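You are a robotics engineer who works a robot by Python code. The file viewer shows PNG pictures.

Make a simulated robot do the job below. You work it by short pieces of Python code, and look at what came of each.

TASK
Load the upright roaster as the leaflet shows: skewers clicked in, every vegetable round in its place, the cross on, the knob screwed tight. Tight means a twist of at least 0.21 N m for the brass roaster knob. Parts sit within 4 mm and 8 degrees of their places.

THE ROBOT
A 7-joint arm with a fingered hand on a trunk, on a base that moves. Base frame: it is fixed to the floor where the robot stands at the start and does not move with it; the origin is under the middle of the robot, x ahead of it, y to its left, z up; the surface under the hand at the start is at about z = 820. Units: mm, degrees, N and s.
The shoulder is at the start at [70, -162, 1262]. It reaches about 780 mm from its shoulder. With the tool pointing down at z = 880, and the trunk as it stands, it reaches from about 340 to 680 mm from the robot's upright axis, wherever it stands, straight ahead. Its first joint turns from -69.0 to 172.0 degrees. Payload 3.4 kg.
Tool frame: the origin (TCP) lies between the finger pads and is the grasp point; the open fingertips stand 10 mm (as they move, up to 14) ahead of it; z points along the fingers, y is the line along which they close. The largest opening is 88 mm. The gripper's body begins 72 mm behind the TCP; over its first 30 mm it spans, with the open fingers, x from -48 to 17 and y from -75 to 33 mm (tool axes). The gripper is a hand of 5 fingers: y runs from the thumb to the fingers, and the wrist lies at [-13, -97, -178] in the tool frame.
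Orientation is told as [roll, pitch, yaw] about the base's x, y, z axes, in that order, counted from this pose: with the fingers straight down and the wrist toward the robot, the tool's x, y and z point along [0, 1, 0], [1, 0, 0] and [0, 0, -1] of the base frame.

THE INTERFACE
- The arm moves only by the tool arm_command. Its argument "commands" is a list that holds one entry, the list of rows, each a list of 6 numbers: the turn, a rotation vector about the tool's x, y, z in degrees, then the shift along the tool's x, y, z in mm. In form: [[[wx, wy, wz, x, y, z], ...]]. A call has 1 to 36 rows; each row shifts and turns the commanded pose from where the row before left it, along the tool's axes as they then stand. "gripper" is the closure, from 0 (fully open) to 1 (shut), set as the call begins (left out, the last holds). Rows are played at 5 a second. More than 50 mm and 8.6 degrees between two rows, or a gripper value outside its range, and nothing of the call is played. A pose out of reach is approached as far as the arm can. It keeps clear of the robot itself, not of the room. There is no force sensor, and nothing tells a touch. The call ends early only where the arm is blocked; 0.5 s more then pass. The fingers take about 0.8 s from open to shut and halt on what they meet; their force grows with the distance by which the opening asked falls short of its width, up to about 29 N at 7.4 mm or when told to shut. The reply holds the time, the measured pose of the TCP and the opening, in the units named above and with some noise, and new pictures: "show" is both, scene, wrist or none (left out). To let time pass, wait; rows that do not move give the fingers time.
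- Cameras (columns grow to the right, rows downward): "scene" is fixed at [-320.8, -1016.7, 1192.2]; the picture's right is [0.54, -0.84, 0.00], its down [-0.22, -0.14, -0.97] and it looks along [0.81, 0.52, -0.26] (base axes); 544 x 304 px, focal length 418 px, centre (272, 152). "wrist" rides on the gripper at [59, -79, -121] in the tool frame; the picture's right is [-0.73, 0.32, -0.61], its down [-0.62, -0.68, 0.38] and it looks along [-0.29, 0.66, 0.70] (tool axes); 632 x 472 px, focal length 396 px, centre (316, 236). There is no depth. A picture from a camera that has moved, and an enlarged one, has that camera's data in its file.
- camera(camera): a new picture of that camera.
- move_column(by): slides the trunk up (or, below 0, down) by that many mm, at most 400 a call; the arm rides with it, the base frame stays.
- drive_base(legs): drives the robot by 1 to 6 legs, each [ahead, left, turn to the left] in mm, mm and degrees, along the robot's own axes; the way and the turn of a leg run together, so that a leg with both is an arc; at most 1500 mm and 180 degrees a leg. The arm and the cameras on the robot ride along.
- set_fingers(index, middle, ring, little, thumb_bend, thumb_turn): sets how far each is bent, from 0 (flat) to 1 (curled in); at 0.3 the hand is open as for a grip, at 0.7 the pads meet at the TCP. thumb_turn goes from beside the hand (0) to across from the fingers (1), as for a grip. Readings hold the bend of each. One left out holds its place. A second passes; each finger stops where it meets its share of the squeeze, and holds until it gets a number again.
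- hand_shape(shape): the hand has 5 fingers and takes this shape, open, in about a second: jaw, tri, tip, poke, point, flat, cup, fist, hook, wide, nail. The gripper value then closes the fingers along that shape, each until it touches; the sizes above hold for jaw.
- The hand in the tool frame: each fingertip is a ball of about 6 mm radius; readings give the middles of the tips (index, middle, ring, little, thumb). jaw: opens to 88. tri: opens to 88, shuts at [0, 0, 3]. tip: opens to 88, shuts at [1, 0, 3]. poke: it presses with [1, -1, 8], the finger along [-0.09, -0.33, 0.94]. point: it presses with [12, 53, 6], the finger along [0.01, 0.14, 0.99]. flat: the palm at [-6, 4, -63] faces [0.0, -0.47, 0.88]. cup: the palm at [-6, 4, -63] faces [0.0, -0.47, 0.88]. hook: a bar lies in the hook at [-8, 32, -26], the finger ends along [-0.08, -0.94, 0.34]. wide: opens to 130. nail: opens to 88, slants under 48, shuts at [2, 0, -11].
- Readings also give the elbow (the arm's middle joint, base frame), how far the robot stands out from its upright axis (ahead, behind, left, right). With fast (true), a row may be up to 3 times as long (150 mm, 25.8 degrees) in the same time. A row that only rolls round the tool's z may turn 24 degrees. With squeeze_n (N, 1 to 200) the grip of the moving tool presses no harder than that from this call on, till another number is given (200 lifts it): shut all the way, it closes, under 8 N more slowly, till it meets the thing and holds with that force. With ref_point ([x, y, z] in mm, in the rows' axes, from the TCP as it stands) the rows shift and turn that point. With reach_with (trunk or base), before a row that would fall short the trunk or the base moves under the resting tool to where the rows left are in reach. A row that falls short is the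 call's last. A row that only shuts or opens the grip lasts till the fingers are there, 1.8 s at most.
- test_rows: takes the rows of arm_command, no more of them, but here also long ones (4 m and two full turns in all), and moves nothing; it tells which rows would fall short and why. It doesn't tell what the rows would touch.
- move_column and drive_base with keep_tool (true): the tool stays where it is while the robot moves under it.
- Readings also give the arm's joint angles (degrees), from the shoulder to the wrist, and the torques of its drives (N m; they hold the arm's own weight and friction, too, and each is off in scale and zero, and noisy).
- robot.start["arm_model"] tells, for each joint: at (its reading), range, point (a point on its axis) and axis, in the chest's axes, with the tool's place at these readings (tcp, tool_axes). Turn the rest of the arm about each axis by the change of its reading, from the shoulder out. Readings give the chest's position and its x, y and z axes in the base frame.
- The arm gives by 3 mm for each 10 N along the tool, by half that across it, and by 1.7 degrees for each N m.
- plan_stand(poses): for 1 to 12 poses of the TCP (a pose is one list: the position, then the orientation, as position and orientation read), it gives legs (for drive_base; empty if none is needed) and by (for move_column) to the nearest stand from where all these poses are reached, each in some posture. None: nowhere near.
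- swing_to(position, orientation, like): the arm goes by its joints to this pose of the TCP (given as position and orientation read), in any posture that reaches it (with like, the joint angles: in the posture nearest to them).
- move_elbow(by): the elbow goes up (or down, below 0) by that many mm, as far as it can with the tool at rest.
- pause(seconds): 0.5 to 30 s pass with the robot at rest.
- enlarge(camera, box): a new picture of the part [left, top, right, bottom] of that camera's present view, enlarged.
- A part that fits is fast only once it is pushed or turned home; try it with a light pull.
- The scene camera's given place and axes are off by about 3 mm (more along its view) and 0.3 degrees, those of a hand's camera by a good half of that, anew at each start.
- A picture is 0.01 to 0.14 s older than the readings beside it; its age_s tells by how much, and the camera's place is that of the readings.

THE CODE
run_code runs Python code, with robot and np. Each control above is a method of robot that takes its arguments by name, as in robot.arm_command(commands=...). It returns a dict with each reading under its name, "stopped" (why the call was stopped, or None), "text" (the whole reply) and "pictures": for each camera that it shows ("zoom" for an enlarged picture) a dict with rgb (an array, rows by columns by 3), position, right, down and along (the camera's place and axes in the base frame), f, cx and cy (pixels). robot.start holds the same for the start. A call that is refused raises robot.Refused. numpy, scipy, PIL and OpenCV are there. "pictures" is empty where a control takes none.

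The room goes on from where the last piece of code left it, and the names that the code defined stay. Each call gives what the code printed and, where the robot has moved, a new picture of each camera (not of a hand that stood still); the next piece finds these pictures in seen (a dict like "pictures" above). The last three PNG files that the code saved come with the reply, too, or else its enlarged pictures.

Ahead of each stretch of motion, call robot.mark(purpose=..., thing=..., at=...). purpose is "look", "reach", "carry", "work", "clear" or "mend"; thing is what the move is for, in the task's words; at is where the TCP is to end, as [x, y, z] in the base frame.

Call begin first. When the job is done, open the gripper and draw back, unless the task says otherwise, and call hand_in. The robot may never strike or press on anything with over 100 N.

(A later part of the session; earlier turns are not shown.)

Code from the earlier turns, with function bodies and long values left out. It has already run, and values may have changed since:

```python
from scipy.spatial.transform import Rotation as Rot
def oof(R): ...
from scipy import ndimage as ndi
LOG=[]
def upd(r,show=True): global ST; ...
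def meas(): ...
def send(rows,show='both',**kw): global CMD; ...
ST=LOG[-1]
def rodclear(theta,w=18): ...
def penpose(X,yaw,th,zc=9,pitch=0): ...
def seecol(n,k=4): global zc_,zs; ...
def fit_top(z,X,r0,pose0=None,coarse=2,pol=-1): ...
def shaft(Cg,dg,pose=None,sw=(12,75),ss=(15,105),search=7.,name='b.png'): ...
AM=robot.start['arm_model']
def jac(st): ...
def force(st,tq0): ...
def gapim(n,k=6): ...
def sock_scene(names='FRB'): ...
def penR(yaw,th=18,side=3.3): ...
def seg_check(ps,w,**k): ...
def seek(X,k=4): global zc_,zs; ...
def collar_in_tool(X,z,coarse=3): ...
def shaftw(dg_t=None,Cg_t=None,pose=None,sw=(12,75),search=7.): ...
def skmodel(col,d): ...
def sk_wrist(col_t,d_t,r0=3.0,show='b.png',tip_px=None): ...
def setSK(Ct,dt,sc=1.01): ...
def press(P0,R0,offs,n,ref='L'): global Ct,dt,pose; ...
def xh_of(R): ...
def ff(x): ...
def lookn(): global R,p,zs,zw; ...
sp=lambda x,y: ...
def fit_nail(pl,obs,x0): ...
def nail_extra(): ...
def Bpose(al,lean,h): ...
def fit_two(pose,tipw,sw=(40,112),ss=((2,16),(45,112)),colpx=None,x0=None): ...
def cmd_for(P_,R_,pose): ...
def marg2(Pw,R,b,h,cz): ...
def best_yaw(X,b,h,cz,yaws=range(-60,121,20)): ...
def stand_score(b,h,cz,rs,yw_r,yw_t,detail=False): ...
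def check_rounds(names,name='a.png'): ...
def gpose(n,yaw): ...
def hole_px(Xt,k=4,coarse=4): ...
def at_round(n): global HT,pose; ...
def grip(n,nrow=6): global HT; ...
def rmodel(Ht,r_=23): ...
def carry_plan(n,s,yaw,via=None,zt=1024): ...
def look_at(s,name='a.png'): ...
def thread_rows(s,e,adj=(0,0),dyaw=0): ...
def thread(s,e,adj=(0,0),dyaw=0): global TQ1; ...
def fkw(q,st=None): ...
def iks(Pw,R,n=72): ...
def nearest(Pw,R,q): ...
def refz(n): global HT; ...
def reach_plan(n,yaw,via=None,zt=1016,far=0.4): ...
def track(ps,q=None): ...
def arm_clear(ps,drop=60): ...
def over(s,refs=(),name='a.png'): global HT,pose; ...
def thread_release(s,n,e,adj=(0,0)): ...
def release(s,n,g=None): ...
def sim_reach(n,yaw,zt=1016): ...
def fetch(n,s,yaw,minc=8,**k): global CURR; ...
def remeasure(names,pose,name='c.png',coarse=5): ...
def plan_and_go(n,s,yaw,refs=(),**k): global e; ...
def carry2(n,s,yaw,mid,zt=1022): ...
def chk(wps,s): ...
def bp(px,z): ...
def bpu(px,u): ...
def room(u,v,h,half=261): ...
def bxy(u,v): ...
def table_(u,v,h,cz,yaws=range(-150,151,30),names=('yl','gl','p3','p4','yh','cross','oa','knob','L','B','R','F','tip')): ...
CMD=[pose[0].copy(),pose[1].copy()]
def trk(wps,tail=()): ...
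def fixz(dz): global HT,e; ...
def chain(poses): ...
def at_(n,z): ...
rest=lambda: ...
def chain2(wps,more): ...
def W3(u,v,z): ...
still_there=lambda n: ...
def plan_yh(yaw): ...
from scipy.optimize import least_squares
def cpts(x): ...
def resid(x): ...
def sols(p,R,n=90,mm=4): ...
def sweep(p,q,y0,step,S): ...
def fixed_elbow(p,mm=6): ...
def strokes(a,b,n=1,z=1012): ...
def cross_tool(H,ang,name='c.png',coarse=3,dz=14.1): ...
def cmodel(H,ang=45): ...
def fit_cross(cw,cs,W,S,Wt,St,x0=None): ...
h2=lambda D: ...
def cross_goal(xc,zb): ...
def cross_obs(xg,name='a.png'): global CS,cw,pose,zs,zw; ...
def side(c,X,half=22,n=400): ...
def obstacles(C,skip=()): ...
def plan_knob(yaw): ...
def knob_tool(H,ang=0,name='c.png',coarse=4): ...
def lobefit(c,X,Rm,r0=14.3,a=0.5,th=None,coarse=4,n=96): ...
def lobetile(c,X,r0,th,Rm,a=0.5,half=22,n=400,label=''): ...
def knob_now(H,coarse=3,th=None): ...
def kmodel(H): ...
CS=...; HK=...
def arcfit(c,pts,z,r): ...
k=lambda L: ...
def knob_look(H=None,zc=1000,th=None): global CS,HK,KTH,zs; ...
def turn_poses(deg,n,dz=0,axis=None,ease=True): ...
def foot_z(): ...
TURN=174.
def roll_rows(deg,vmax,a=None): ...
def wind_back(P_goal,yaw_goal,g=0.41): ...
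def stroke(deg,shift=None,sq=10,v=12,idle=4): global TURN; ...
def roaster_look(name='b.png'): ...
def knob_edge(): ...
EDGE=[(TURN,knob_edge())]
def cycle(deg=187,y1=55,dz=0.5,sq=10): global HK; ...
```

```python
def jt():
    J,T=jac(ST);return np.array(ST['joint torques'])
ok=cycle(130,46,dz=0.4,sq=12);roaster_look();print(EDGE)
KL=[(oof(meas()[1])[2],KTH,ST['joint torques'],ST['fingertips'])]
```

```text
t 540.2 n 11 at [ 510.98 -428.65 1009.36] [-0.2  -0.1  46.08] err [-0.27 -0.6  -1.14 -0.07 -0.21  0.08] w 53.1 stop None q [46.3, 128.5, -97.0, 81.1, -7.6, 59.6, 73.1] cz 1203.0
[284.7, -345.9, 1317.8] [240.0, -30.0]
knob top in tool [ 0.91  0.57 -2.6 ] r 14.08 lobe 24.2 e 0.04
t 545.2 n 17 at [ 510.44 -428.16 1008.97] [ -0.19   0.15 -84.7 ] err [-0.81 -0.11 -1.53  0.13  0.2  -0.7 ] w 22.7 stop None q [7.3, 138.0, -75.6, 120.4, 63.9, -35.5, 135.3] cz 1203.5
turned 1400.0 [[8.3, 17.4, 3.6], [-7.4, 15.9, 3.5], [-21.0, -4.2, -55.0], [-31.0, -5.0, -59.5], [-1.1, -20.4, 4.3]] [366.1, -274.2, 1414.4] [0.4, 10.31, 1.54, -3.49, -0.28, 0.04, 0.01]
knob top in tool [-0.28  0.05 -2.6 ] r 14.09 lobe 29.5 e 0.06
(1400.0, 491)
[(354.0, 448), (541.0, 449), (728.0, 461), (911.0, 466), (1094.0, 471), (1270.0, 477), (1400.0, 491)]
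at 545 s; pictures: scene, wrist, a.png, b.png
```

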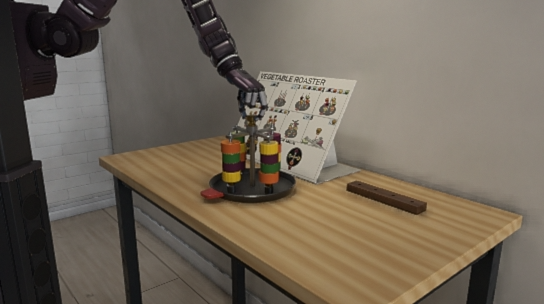

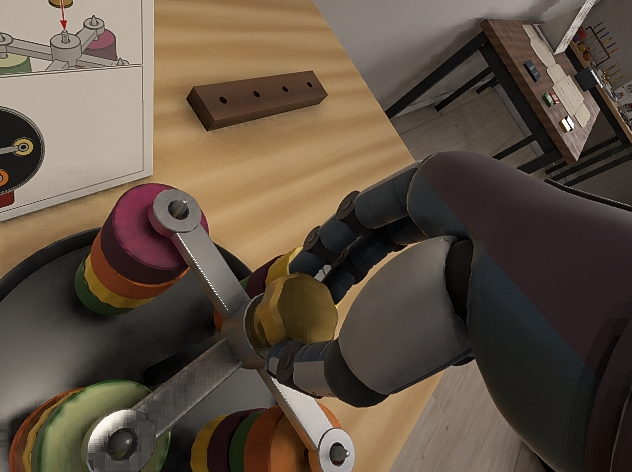

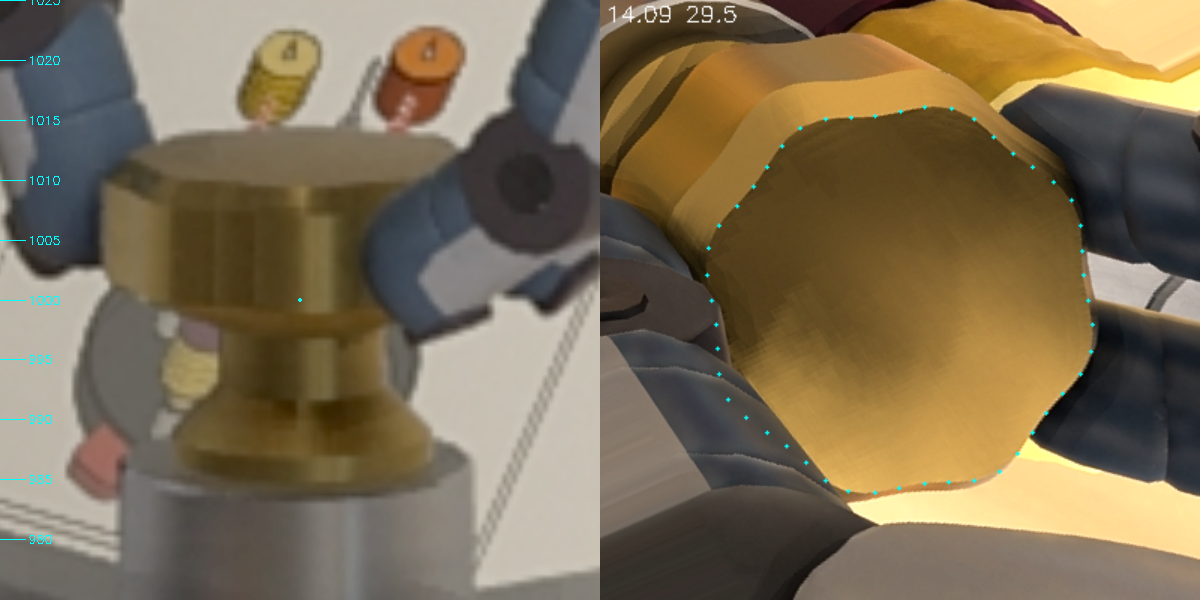

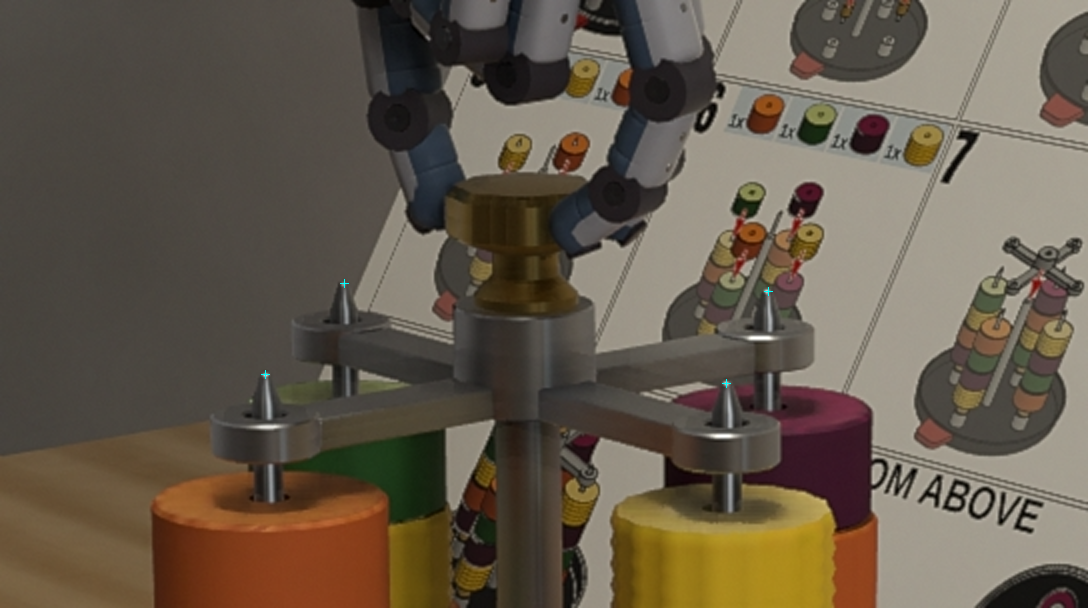

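```python
def step(deg=30,v=10,**kw):
    global TURN
    n=int(np.ceil(deg/v));r=send([[0,0,deg/n,0,0,0]]*n,**kw);TURN+=deg
    th0=KTH;knob_look();lag=(KTH-th0+7)%45-7;print('turned',TURN,'lag this step %.1f'%lag,r['joint torques'],r['fingertips'][:2],r['fingertips'][4],r["joints allow a turn about the tool's z of"])
    KL.append((oof(meas()[1])[2],KTH,ST['joint torques'],ST['fingertips']));return lag
lag=step(30)
if lag<3:lag=step(30)
roaster_look()
```

```text
t 546.3 n 3 at [ 509.48 -427.49 1009.79] [  -0.25   -0.11 -114.41] err [-1.77  0.56 -0.71  0.    0.28 -0.41] w 22.3 stop None q [0.6, 134.6, -66.0, 112.0, 92.6, -50.2, 139.1] cz 1203.5
knob top in tool [-0.36 -0.05 -2.6 ] r 14.04 lobe 30.4 e 0.05
turned 1430.0 lag this step 0.9 [1.54, 12.06, 1.84, -4.26, -0.45, 0.0, 0.07] [[8.3, 17.4, 3.6], [-8.1, 17.7, 3.5]] [-1.1, -20.4, 4.3] [80.0, -190.0]
t 547.5 n 3 at [ 509.45 -428.32 1009.27] [  -0.24   -0.15 -144.32] err [-1.8  -0.27 -1.23  0.11  0.26 -0.32] w 22.1 stop None q [-2.3, 128.9, -60.6, 98.5, 113.7, -66.2, 146.2] cz 1203.5
knob top in tool [-0.18  0.1  -2.6 ] r 14.17 lobe 28.5 e 0.15
turned 1460.0 lag this step -1.9 [2.42, 13.49, 2.14, -4.23, -0.67, 0.36, 0.1] [[8.3, 17.4, 3.6], [-8.1, 17.7, 3.5]] [0.1, -19.2, 2.4] [50.0, -220.0]
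at 548 s; pictures: scene, wrist, a.png, b.png
```

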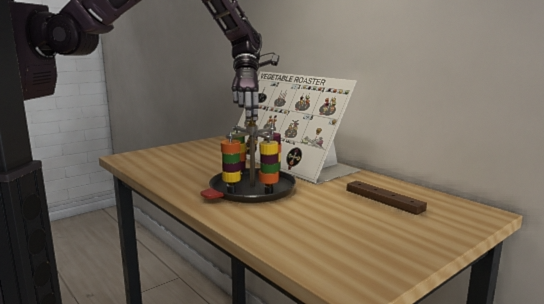

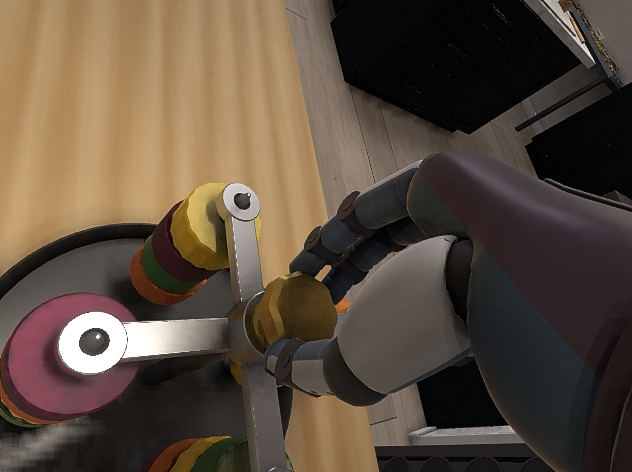

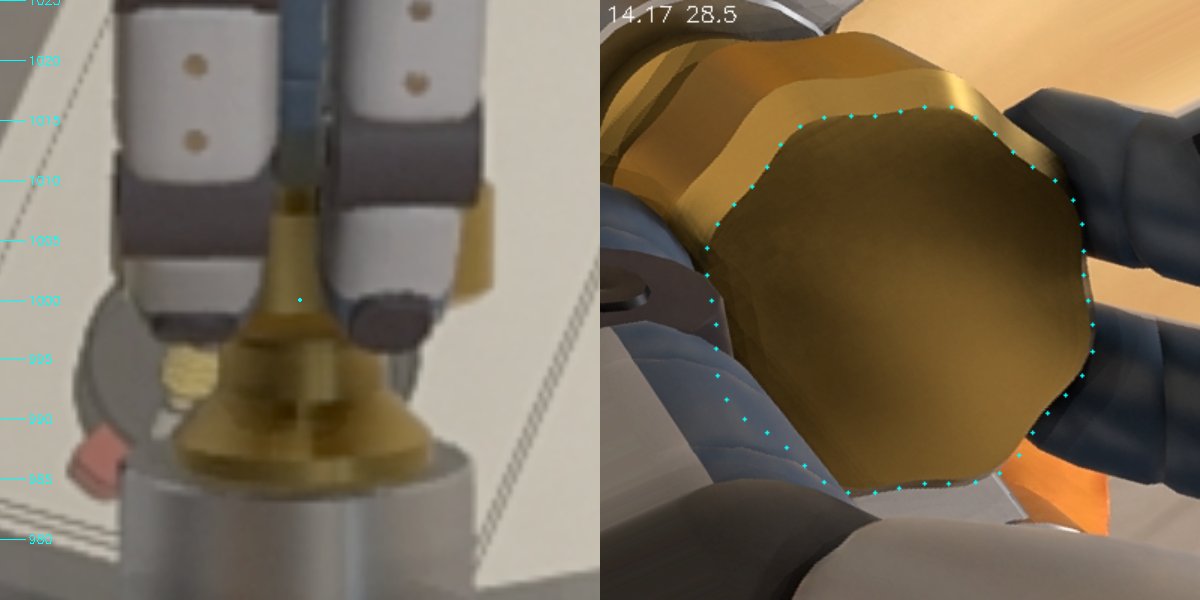

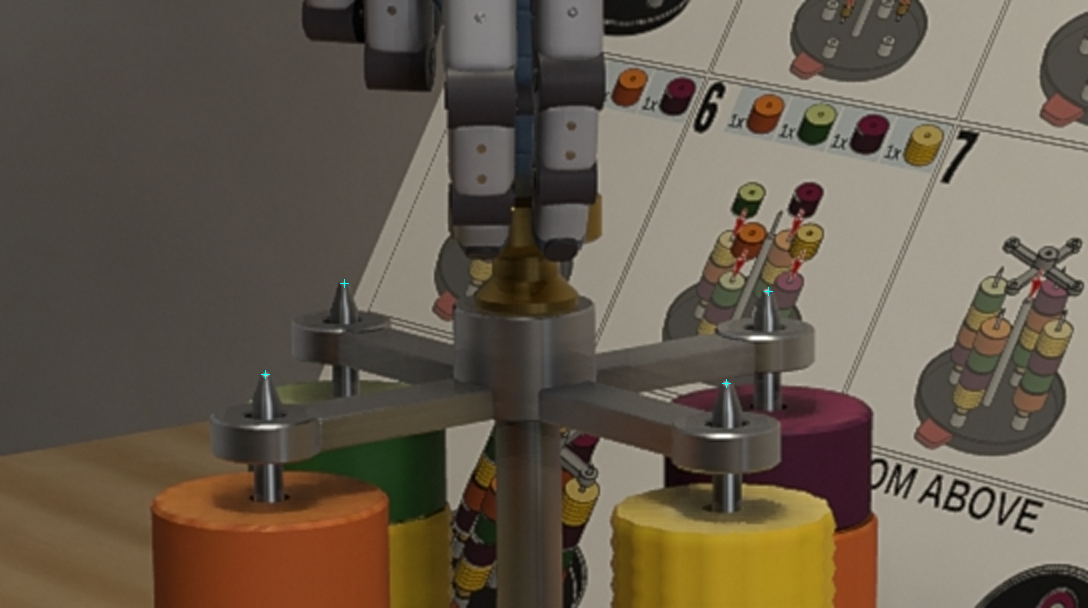

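```python
rc=robot.camera(camera='scene');print([k for k in rc],rc['text'][:600])
r=wind_back(CMD[0]-[0,0,0.4],40)
HK,r0,KTH,t2,_=knob_now(np.array([0.5,0,-2.6]));TH0=KTH
if np.abs(HK[:2]).max()<2.5:
    r=stroke(40,sq=14,v=12,idle=5);knob_look();print('lag',(KTH-TH0+7)%45-7)
    KL.append((oof(meas()[1])[2],KTH,ST['joint torques'],ST['fingertips']))
```

```text
['stopped', 'text', 'taken', 'pictures'] taken
t 551.1 n 11 at [ 509.38 -427.71 1008.79] [ 0.06 -0.27 39.75] err [-1.87  0.34 -1.31  0.22 -0.16 -0.25] w 52.0 stop None q [48.0, 130.3, -97.9, 84.0, -8.1, 55.0, 78.2] cz 1202.3
[271.8, -344.8, 1315.3] [230.0, -30.0]
knob top in tool [-0.38  2.01 -2.6 ] r 14.13 lobe 24.7 e 0.04
t 555.6 n 11 at [ 510.81 -428.17 1007.99] [ 0.31 -0.17  0.29] err [-0.43 -0.12 -2.11  0.31 -0.16  0.29] w 23.6 stop None q [40.3, 138.6, -98.8, 103.9, 5.2, 20.3, 98.5] cz 1202.5
turned 1500.0 [[8.2, 18.1, 3.1], [-7.6, 17.5, 3.1], [-21.2, -4.5, -54.8], [-30.9, -4.2, -59.5], [0.4, -20.3, 2.1]] [253.2, -322.0, 1362.7] [-4.07, 10.75, 3.45, -3.41, 0.29, -0.05, 0.04]
knob top in tool [-0.3   0.68 -2.6 ] r 14.14 lobe 30.7 e 0.06
lag 6.047795209635925
at 556 s; pictures: scene, wrist, a.png
```

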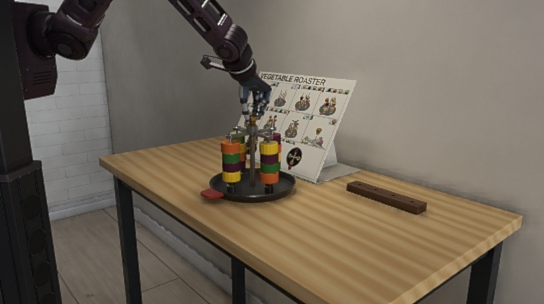

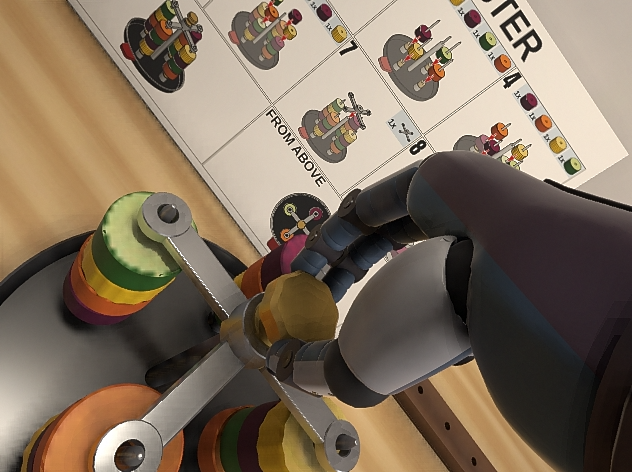

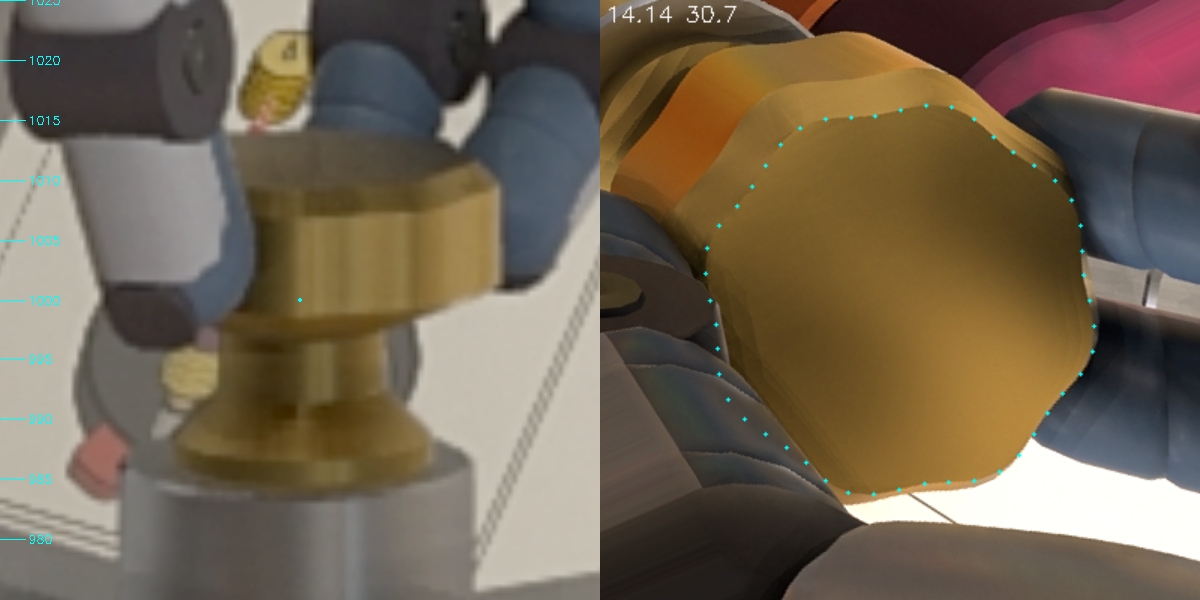

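```python
for i in range(3):
    lag=step(30)
    if lag>3:break
roaster_look()
```

```text
t 556.6 n 3 at [ 510.5  -427.45 1008.03] [  0.06  -0.07 -29.71] err [-0.75  0.6  -2.07  0.02 -0.09  0.29] w 22.8 stop None q [31.2, 140.6, -94.9, 116.1, 19.7, -5.5, 113.0] cz 1203.9
knob top in tool [-0.75  0.41 -2.6 ] r 14.11 lobe 37.9 e 0.04
turned 1530.0 lag this step 7.2 [-3.42, 10.54, 1.79, -3.64, 0.11, -0.69, 0.14] [[8.0, 17.4, 3.1], [-6.8, 17.6, 2.9]] [-2.9, -19.8, 2.2] [160.0, -100.0]
at 557 s; pictures: scene, wrist, a.png, b.png
```

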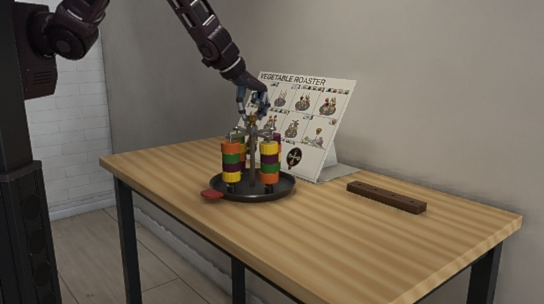

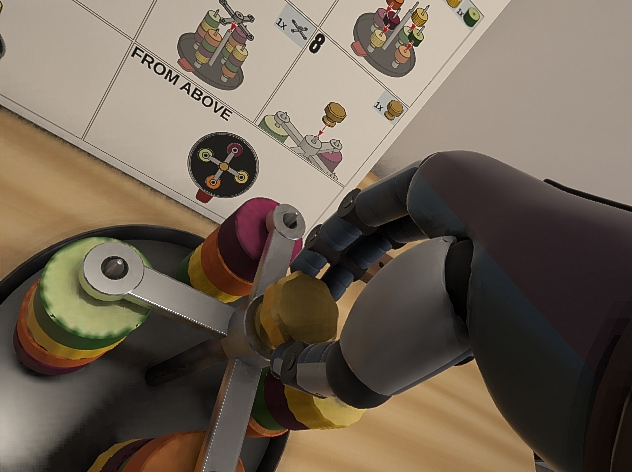

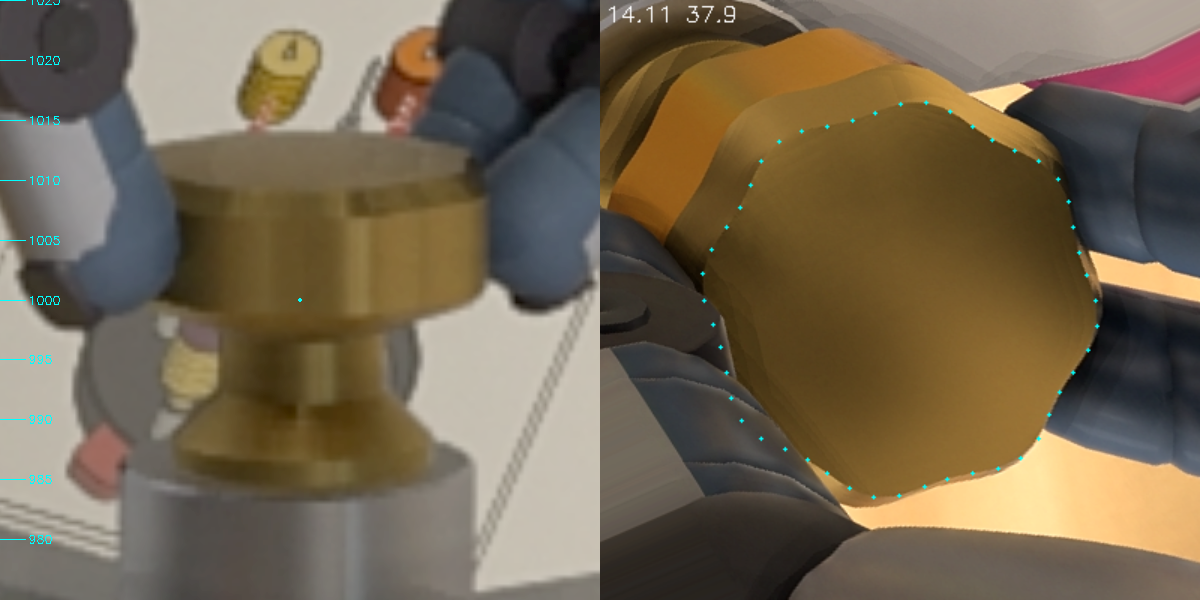

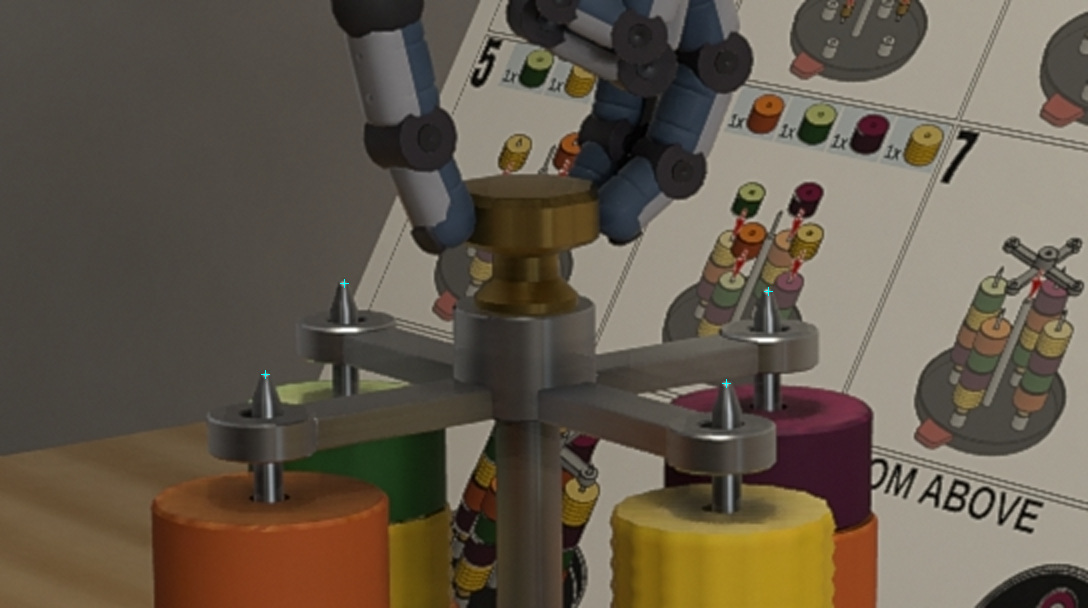

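```python
print(np.round(jac(ST)[0],3))
q7=[(l['joint torques'][6]) for l in LOG[-40:] if 'joint torques' in l];print(q7)
r=send([[0]*6]*2+[[0,0,7.5,0,0,0]]*2,gripper=1.0,squeeze_n=20);TURN+=15
th0=KTH;knob_look();print('lag',(KTH-th0+7)%45-7,r['joint torques'],r['fingertips'],r['bend']);KL.append((oof(meas()[1])[2],KTH,ST['joint torques'],ST['fingertips']))
print([(round(a[0],1),round(a[1],1),round((a[0]+a[1])%45,1)) for a in KL]);roaster_look()
```

```text
[[ 0.18  0.08  0.05  0.41 -0.91 -0.  ]
 [-0.12 -0.27  0.36 -0.78 -0.35 -0.52]
 [ 0.39  0.12  0.2  -0.1  -0.74  0.66]
 [-0.06  0.43 -0.17  0.83  0.3   0.47]
 [ 0.01  0.02 -0.    0.54 -0.21 -0.82]
 [ 0.03  0.2  -0.03  0.83 -0.03  0.56]
 [ 0.02  0.02  0.01  0.52 -0.3  -0.8 ]]
[-0.02, -0.02, -0.01, -0.07, 0.01, -0.04, -0.03, 0.01, -0.05, 0.03, -0.04, -0.01, -0.08, -0.01, -0.02, -0.06, -0.03, -0.08, -0.1, 0.09, 0.11, 0.0, -0.03, 0.02, 0.15, 0.02, 0.08, -0.06, -0.03, 0.01, 0.03, -0.06, 0.09, -0.07, 0.01, 0.07, 0.1, 0.02, 0.04, 0.14]
t 558.4 n 4 at [ 511.21 -427.04 1008.86] [  0.28   0.17 -44.59] err [-0.04  1.01 -1.24  0.32 -0.07  0.41] w 21.1 stop None q [24.3, 140.3, -90.8, 119.8, 26.0, -15.4, 123.8] cz 1203.6
knob top in tool [-0.82  0.28 -2.6 ] r 14.13 lobe 41.2 e 0.05
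lag 3.234758060981214 [-2.34, 12.38, 1.7, -4.81, 0.1, -0.86, 0.24] [[8.0, 17.4, 3.1], [-6.8, 17.6, 2.9], [-21.2, -4.5, -54.8], [-30.9, -4.2, -59.5], [-2.9, -19.8, 2.2]] [0.6, 0.6, 1.0, 1.0, 0.6, 1.0]
[(np.float64(-84.7), np.float64(29.5), np.float64(34.8)), (np.float64(-114.4), np.float64(30.4), np.float64(6.0)), (np.float64(-144.3), np.float64(28.5), np.float64(19.2)), (np.float64(0.3), np.float64(30.7), np.float64(31.0)), (np.float64(-29.7), np.float64(37.9), np.float64(8.2)), (np.float64(-44.6), np.float64(41.2), np.float64(41.6))]
at 558 s; pictures: scene, wrist, a.png, b.png
```

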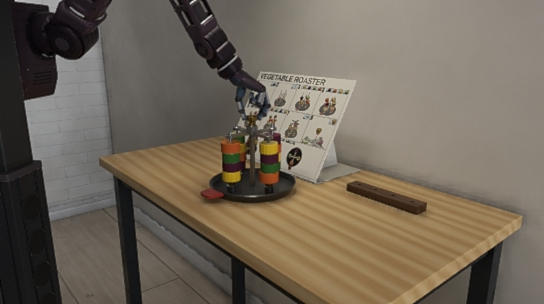

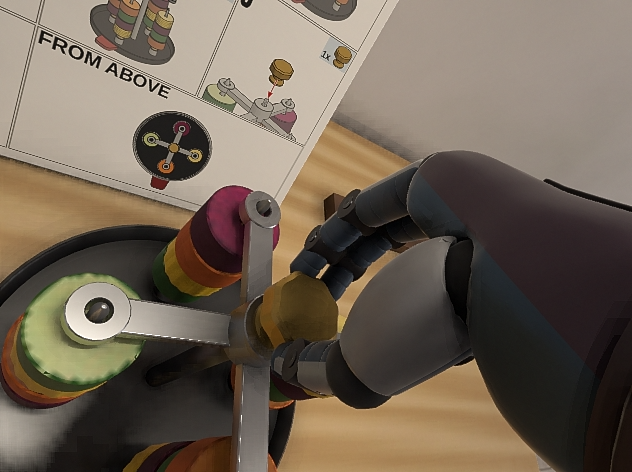

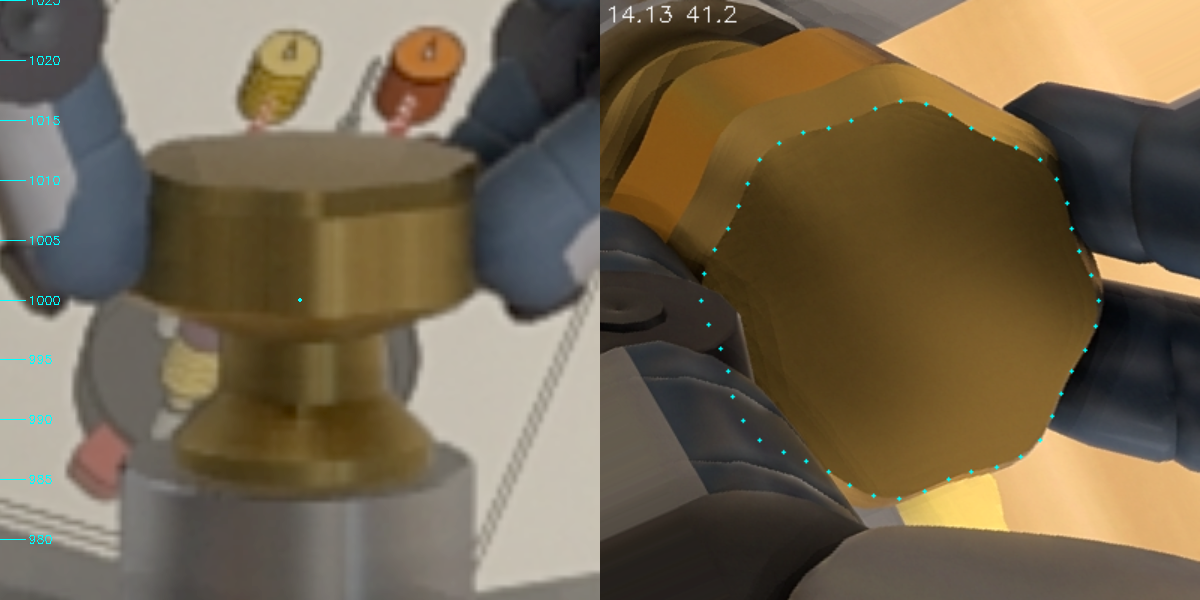

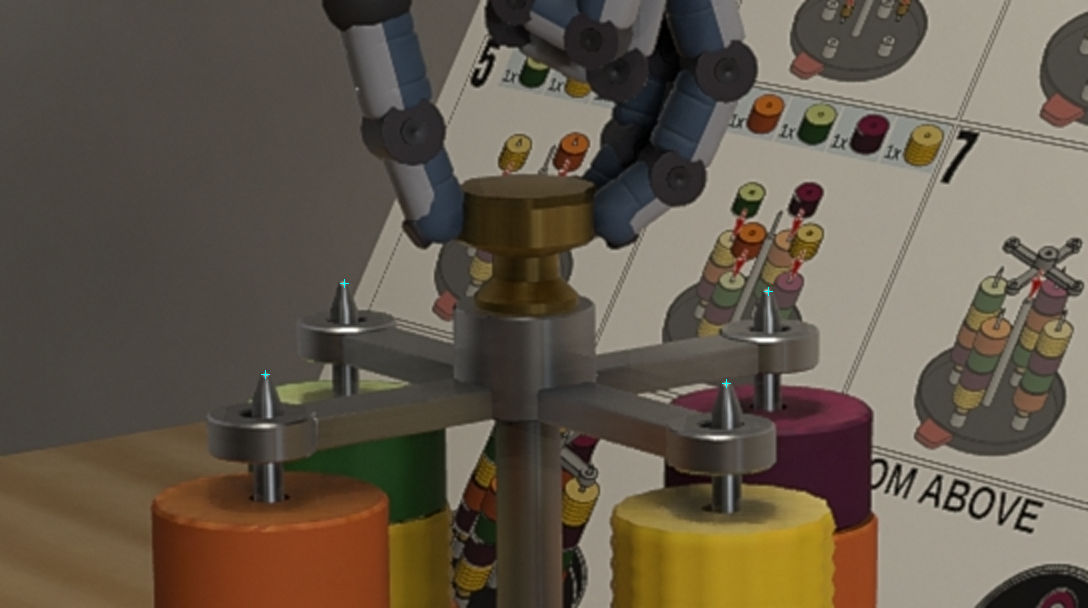

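```python
lag=step(15,7.5);print([(float(round(a[0],1)),float(round(a[1],1)),float(round((a[0]+a[1])%45,1)),a[2][4:]) for a in KL[-4:]]);roaster_look()
```

```text
t 559.3 n 2 at [ 508.96 -429.26 1008.41] [ -0.25  -0.   -59.85] err [-2.29 -1.22 -1.69 -0.13  0.21  0.15] w 21.7 stop None q [17.0, 139.6, -85.5, 121.9, 37.8, -24.4, 130.7] cz 1203.9
knob top in tool [ 2.36 -0.3  -2.6 ] r 14.04 lobe 3.5 e 0.04
turned 1560.0 lag this step 7.3 [0.11, 10.84, 3.01, -3.5, -0.18, -0.17, 0.42] [[7.3, 17.3, 2.2], [-9.2, 14.9, 2.3]] [-0.6, -20.2, 1.8] [130.0, -130.0]
[(0.3, 30.7, 31.0, [0.29, -0.05, 0.04]), (-29.7, 37.9, 8.2, [0.11, -0.69, 0.14]), (-44.6, 41.2, 41.6, [0.1, -0.86, 0.24]), (-59.9, 3.5, 33.6, [-0.18, -0.17, 0.42])]
at 559 s; pictures: scene, wrist, a.png, b.png
```

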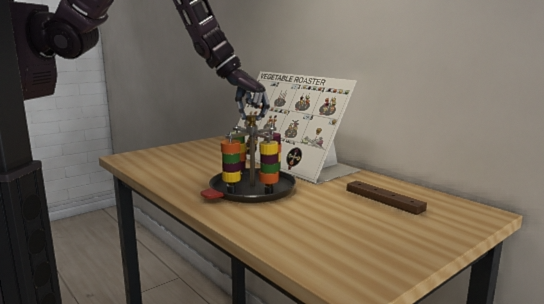

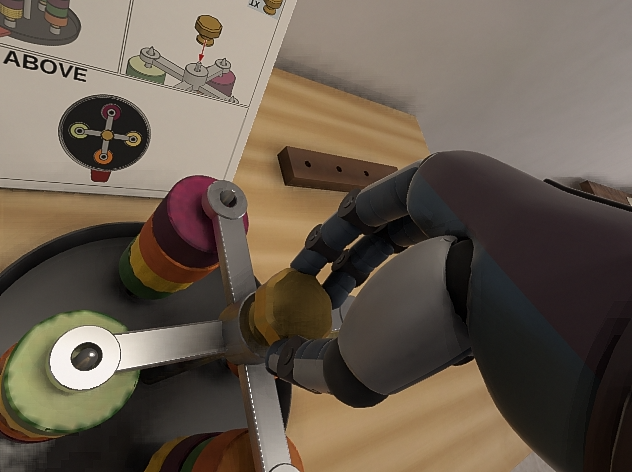

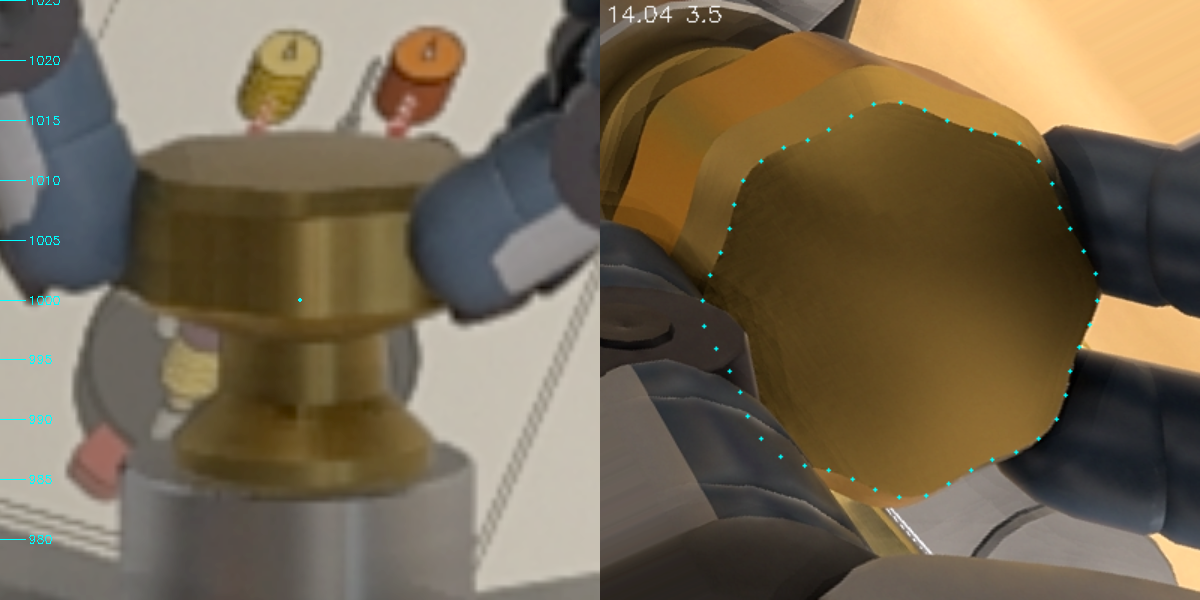

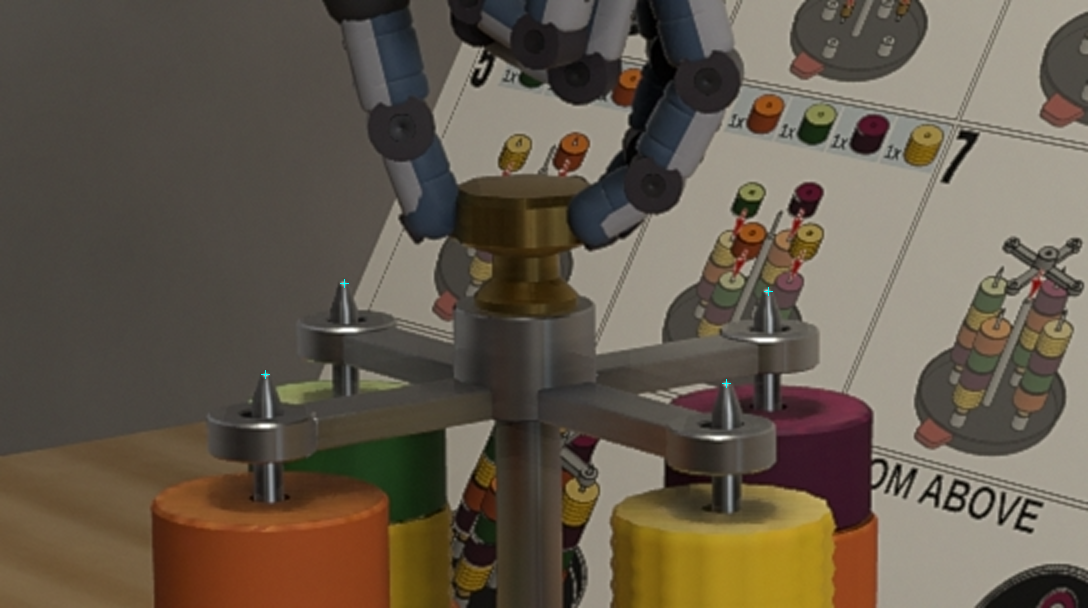

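```python
def frames(st):
    q=np.array(st['joint angles']);P=[np.array(x,float) for x in AM['point']];A=[np.array(x,float)/np.linalg.norm(x) for x in AM['axis']];Rs=[np.eye(3) for i in range(7)]
    for i in range(7):
        Rr=Rot.from_rotvec(A[i]*np.radians(q[i]-AM['at'][i]))
        for j in range(i,7):Rs[j]=Rr.as_matrix()@Rs[j]
        for j in range(i+1,7):P[j]=P[i]+Rr.apply(P[j]-P[i]);A[j]=Rr.apply(A[j])
    return np.array(P)/1000,np.array(A),Rs
def greg(st):
    P,A,Rs=frames(st);g=np.array([0,0,9.81]);Ym=np.zeros((7,28))
    for j in range(7):
        for i in range(j+1):
            Ym[i,4*j]=A[i]@np.cross(P[j]-P[i],g)
            for k in range(3):Ym[i,4*j+1+k]=A[i]@np.cross(Rs[j][:,k],g)
    return Ym
LL=[l for l in LOG if 'joint torques' in l];YY=np.array([greg(l) for l in LL]);TT=np.array([l['joint torques'] for l in LL]);QQ=np.array([l['joint angles'] for l in LL]);tm=np.array([l['time'] for l in LL]);ww=np.array([l['grip_width'] for l in LL])
free=(ww>45)|((ww>33)&(tm>200)&(tm<443));print(len(LL),free.sum())
sg=np.array([.45,.45,.3,.3,.12,.12,.04])
def rs(x):return (((YY[free]@x[:28])*(1+x[28:35])+x[35:42]-TT[free])/sg).ravel()
s=least_squares(lambda x:np.r_[rs(x),x[:28]*0.01,x[28:35]/0.05],np.zeros(42),loss='soft_l1');GX=s.x
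RESQ=TT-((YY@GX[:28])*(1+GX[28:35])+GX[35:42]);print('sd free',RESQ[free].std(0),'scale',GX[28:35],'zero',GX[35:42])
def wrench(i,res=None):
    J,T=jac(LL[i]);r_=RESQ[i] if res is None else res;sd=RESQ[free].std(0)
    A_=np.vstack([J/sd[:,None],np.diag([1/8,1/8,1/8,1/0.08,1/0.08,1/2])]);b=np.r_[r_/sd,np.zeros(6)];x=np.linalg.lstsq(A_,b,rcond=None)[0]
    return x,np.sqrt(np.diag(np.linalg.inv(A_.T@A_)))
for i in range(len(LL)-22,len(LL)):
    x,sd=wrench(i);print(tm[i],ww[i],round(LL[i]['orientation'][2]),'F',x[:3].round(1),'Mz %.2f +- %.2f'%(x[5],sd[5]),'res',RESQ[i].round(2))
```

```text
236 109
sd free [0.31 0.32 0.16 0.2  0.05 0.05 0.03] scale [-0.   -0.05  0.    0.02 -0.01  0.03  0.  ] zero [ 0.47  0.29 -0.45 -0.45 -0.05  0.06 -0.03]
480.0 24.3 -132 F [ 4.  -2.2 -4.3] Mz -0.01 +- 0.05 res [-0.02 -0.4   0.5  -0.36 -0.31  1.11  0.13]
484.3 52.1 48 F [ 0.  -0.2 -0.1] Mz -0.03 +- 0.05 res [-0.3  -0.03 -0.03 -0.12  0.   -0.06  0.02]
488.8 24.1 -132 F [2.3 0.7 0.3] Mz 0.01 +- 0.05 res [-0.    0.18  0.99 -0.27  0.02  0.46 -0.01]
492.4 51.6 55 F [ 0.  -0.1  0.3] Mz -0.04 +- 0.05 res [-0.26 -0.15 -0.01 -0.26  0.07  0.01  0.04]
498.0 24.8 -132 F [ 1.9 -1.8  2.3] Mz -0.12 +- 0.05 res [-0.23  1.38  0.53 -1.4  -0.39  0.06  0.17]
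501.6 53.0 55 F [ 0.  -0.1 -0.3] Mz -0.06 +- 0.05 res [-0.26 -0.32 -0.18 -0.24  0.07 -0.02  0.04]
507.9 24.8 -132 F [2.7 0.7 1.1] Mz -0.03 +- 0.05 res [ 1.15  1.24  0.99 -0.13 -0.04  0.57  0.1 ]
511.5 52.9 51 F [ 0.2 -0.2  0.3] Mz 0.09 +- 0.05 res [ 0.52 -0.21  0.2  -0.22 -0.09  0.05 -0.04]
517.7 23.8 -132 F [2.6 1.2 2. ] Mz 0.01 +- 0.05 res [ 0.24  0.76  1.33 -0.53 -0.01  0.38 -0.01]
521.3 51.6 51 F [ 0.2 -0.1 -0. ] Mz -0.03 +- 0.05 res [-0.35 -0.22  0.04 -0.16  0.06 -0.03  0.03]
527.4 25.8 -132 F [ 2.7 -1.   1.4] Mz -0.01 +- 0.05 res [ 0.04  0.94  0.85 -1.21 -0.27  0.37  0.05]
530.8 52.4 42 F [ 0.1 -0.2  0.3] Mz 0.07 +- 0.05 res [ 0.59 -0.02  0.2  -0.11 -0.09  0.02 -0.04]
536.6 22.6 -135 F [3.  0.  1.9] Mz -0.10 +- 0.05 res [ 0.42  0.78  1.17 -1.02 -0.12  0.36  0.11]
540.2 53.1 46 F [-0.7 -0.   0.9] Mz 0.05 +- 0.05 res [-0.2   0.74 -0.    0.16 -0.03  0.08 -0.05]
545.2 22.7 -85 F [ 2.1 -0.4 -1.1] Mz 0.00 +- 0.05 res [ 0.04 -0.3   0.68 -0.5  -0.04  0.33  0.03]
546.3 22.3 -114 F [ 2.7 -0.2  1.6] Mz -0.06 +- 0.05 res [-0.04  0.88  1.07 -1.13 -0.16  0.32  0.09]
547.5 22.1 -144 F [ 3.9 -1.2  0.9] Mz 0.01 +- 0.05 res [ 0.25  1.46  1.21 -0.91 -0.37  0.71  0.12]
551.1 52.0 40 F [ 0.  -0.4 -0.8] Mz -0.04 +- 0.05 res [ 0.41 -0.29 -0.21 -0.2  -0.1  -0.09  0.04]
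555.6 23.6 0 F [-1.3  0.1  4.7] Mz -0.08 +- 0.05 res [-0.3   1.96  0.64 -0.48  0.16 -0.04  0.06]
556.6 22.8 -30 F [-1.2 -1.3  1.6] Mz -0.30 +- 0.05 res [-0.54  1.28 -0.41 -0.76  0.19 -0.56  0.16]
558.4 21.1 -45 F [-1.1 -1.6  5.4] Mz -0.31 +- 0.05 res [-0.29  2.66 -0.05 -1.9   0.24 -0.65  0.26]
559.3 21.7 -60 F [4.  0.8 2.2] Mz -0.34 +- 0.05 res [ 1.21  0.71  1.71 -0.57  0.01  0.09  0.44]
at 559 s; pictures: none, as the robot has not moved
```

```python
def wr_now():
    global LL,RESQ
    l=ST;res=np.array(l['joint torques'])-((greg(l)@GX[:28])*(1+GX[28:35])+GX[35:42]);LL2=LL;J,T=jac(l);sd=np.array([.31,.32,.16,.2,.05,.05,.03])
    A_=np.vstack([J/sd[:,None],np.diag([1/8,1/8,1/8,1/0.08,1/0.08,1/2])]);x=np.linalg.lstsq(A_,np.r_[res/sd,np.zeros(6)],rcond=None)[0];print('F',x[:3].round(1),'M',x[3:].round(2),'res',res.round(2));return x
r=send([[0]*6]+[[0,0,5,0,0,0]]*3,gripper=1.0,squeeze_n=24);TURN+=15
th0=KTH;knob_look();print('lag',(KTH-th0+7)%45-7,r['fingertips']);KL.append((oof(meas()[1])[2],KTH,ST['joint torques'],ST['fingertips']));wr_now()
print([(float(round(a[0],1)),float(round(a[1],1)),float(round((a[0]+a[1])%45,1))) for a in KL[-5:]]);roaster_look()
```

```text
t 560.7 n 4 at [ 505.33 -429.74 1009.19] [ -0.24  -0.13 -74.84] err [-5.92 -1.69 -0.91 -0.19  0.2   0.16] w 19.7 stop None q [9.7, 139.0, -79.8, 121.9, 51.8, -30.5, 135.9] cz 1203.6
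knob top in tool [ 4.73 -0.84 -2.6 ] r 14.04 lobe 18.6 e 0.05
lag 15.14572056351117 [[7.3, 17.3, 2.2], [-10.0, 12.4, 1.5], [-21.2, -4.5, -54.8], [-30.9, -4.2, -59.5], [-2.2, -19.1, 2.1]]
F [9.9 0.8 2.5] M [-0.02 -0.01 -0.42] res [ 1.66  1.13  4.02 -1.88 -0.29  0.76  0.67]
[(0.3, 30.7, 31.0), (-29.7, 37.9, 8.2), (-44.6, 41.2, 41.6), (-59.9, 3.5, 33.6), (-74.8, 18.6, 33.8)]
at 561 s; pictures: scene, wrist, a.png, b.png
```

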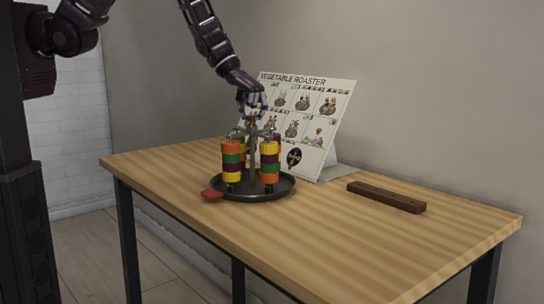

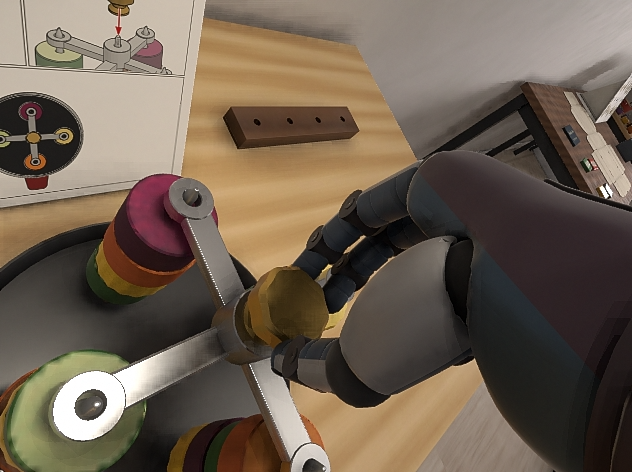

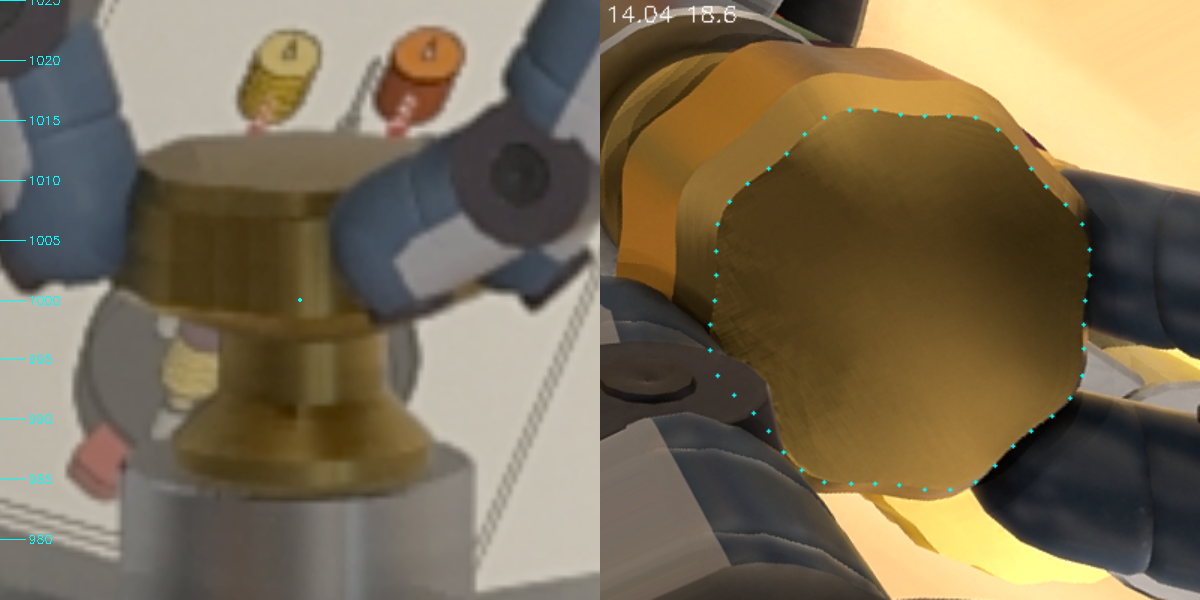

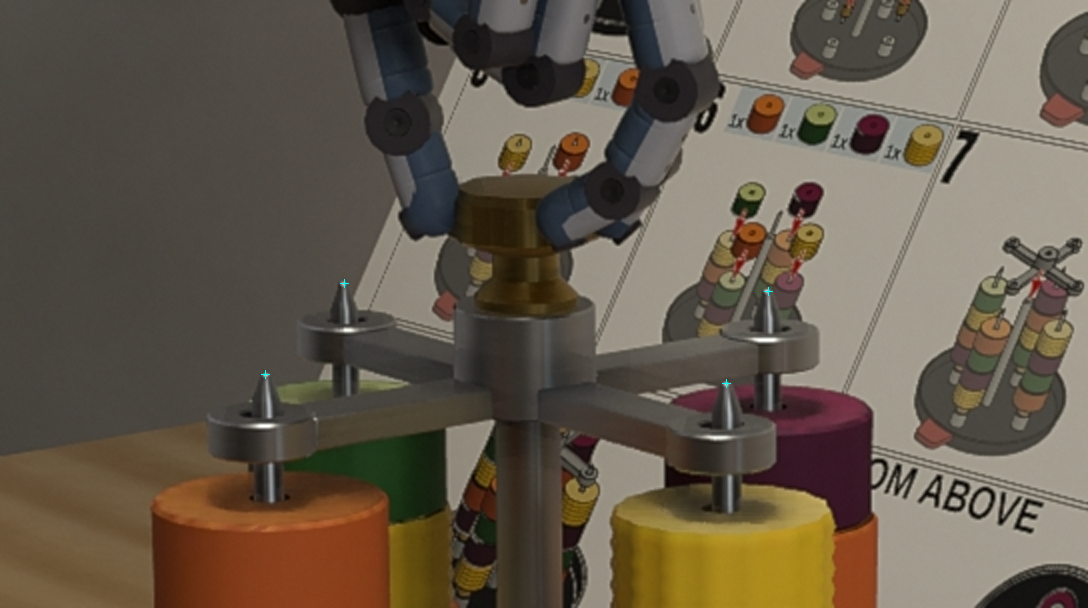

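```python
TL=[ST['joint torques']]
for i in range(2):
    upd(robot.pause(seconds=0.5),False);TL.append(ST['joint torques']);print(ST['position']);wr_now()
STL=dict(ST)
robot.mark(purpose='clear',thing='brass roaster knob',at=[511,-428,1080])
r=send([[0]*6],gripper=0.41);TU=[ST['joint torques']];wr_now()
knob_look(np.array([0.5,0.5,-2.6]));print('lobe in room',(oof(meas()[1])[2]+KTH)%45);roaster_look()
d=np.mean(TL,0)-np.mean(TU,0);J,T=jac(STL);sd=np.array([.45,.45,.25,.3,.07,.07,.04])
A_=np.vstack([J/sd[:,None],np.diag([1/20,1/20,1/20,1/0.08,1/0.08,1/2])]);x=np.linalg.lstsq(A_,np.r_[d/sd,np.zeros(6)],rcond=None)[0];print('difference',d,x,np.sqrt(np.diag(np.linalg.inv(A_.T@A_))))
```

```text
[504.8, -429.1, 1009.5]
F [9.9 1.4 2.9] M [ 0.04 -0.03 -0.36] res [ 1.67  1.37  4.12 -1.9  -0.3   0.96  0.65]
[505.2, -428.8, 1009.5]
F [ 8.9 -0.3  2.2] M [-0.    0.01 -0.39] res [ 1.48  1.16  3.42 -2.17 -0.25  0.54  0.6 ]
t 563.4 n 1 at [ 510.23 -428.13 1009.27] [ -0.12   0.05 -75.2 ] err [-1.02 -0.08 -0.83  0.02  0.13 -0.2 ] w 51.0 stop None q [9.1, 139.0, -79.2, 121.7, 52.7, -30.4, 135.8] cz 1202.8
F [-0.6  0.6  1.4] M [ 0.03 -0.02  0.01] res [ 0.06  0.56 -0.07 -0.01  0.01 -0.    0.  ]
knob top in tool [ 1.77 -1.14 -2.6 ] r 13.98 lobe 18.6 e 0.04
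lobe in room 33.38621545993661
difference [ 1.47  0.64  3.94 -1.96 -0.29  0.75  0.64] [10.16  0.03  1.08 -0.01  0.01 -0.4 ] [0.71 0.88 1.34 0.08 0.08 0.06]
at 563 s; pictures: scene, wrist, a.png, b.png
```

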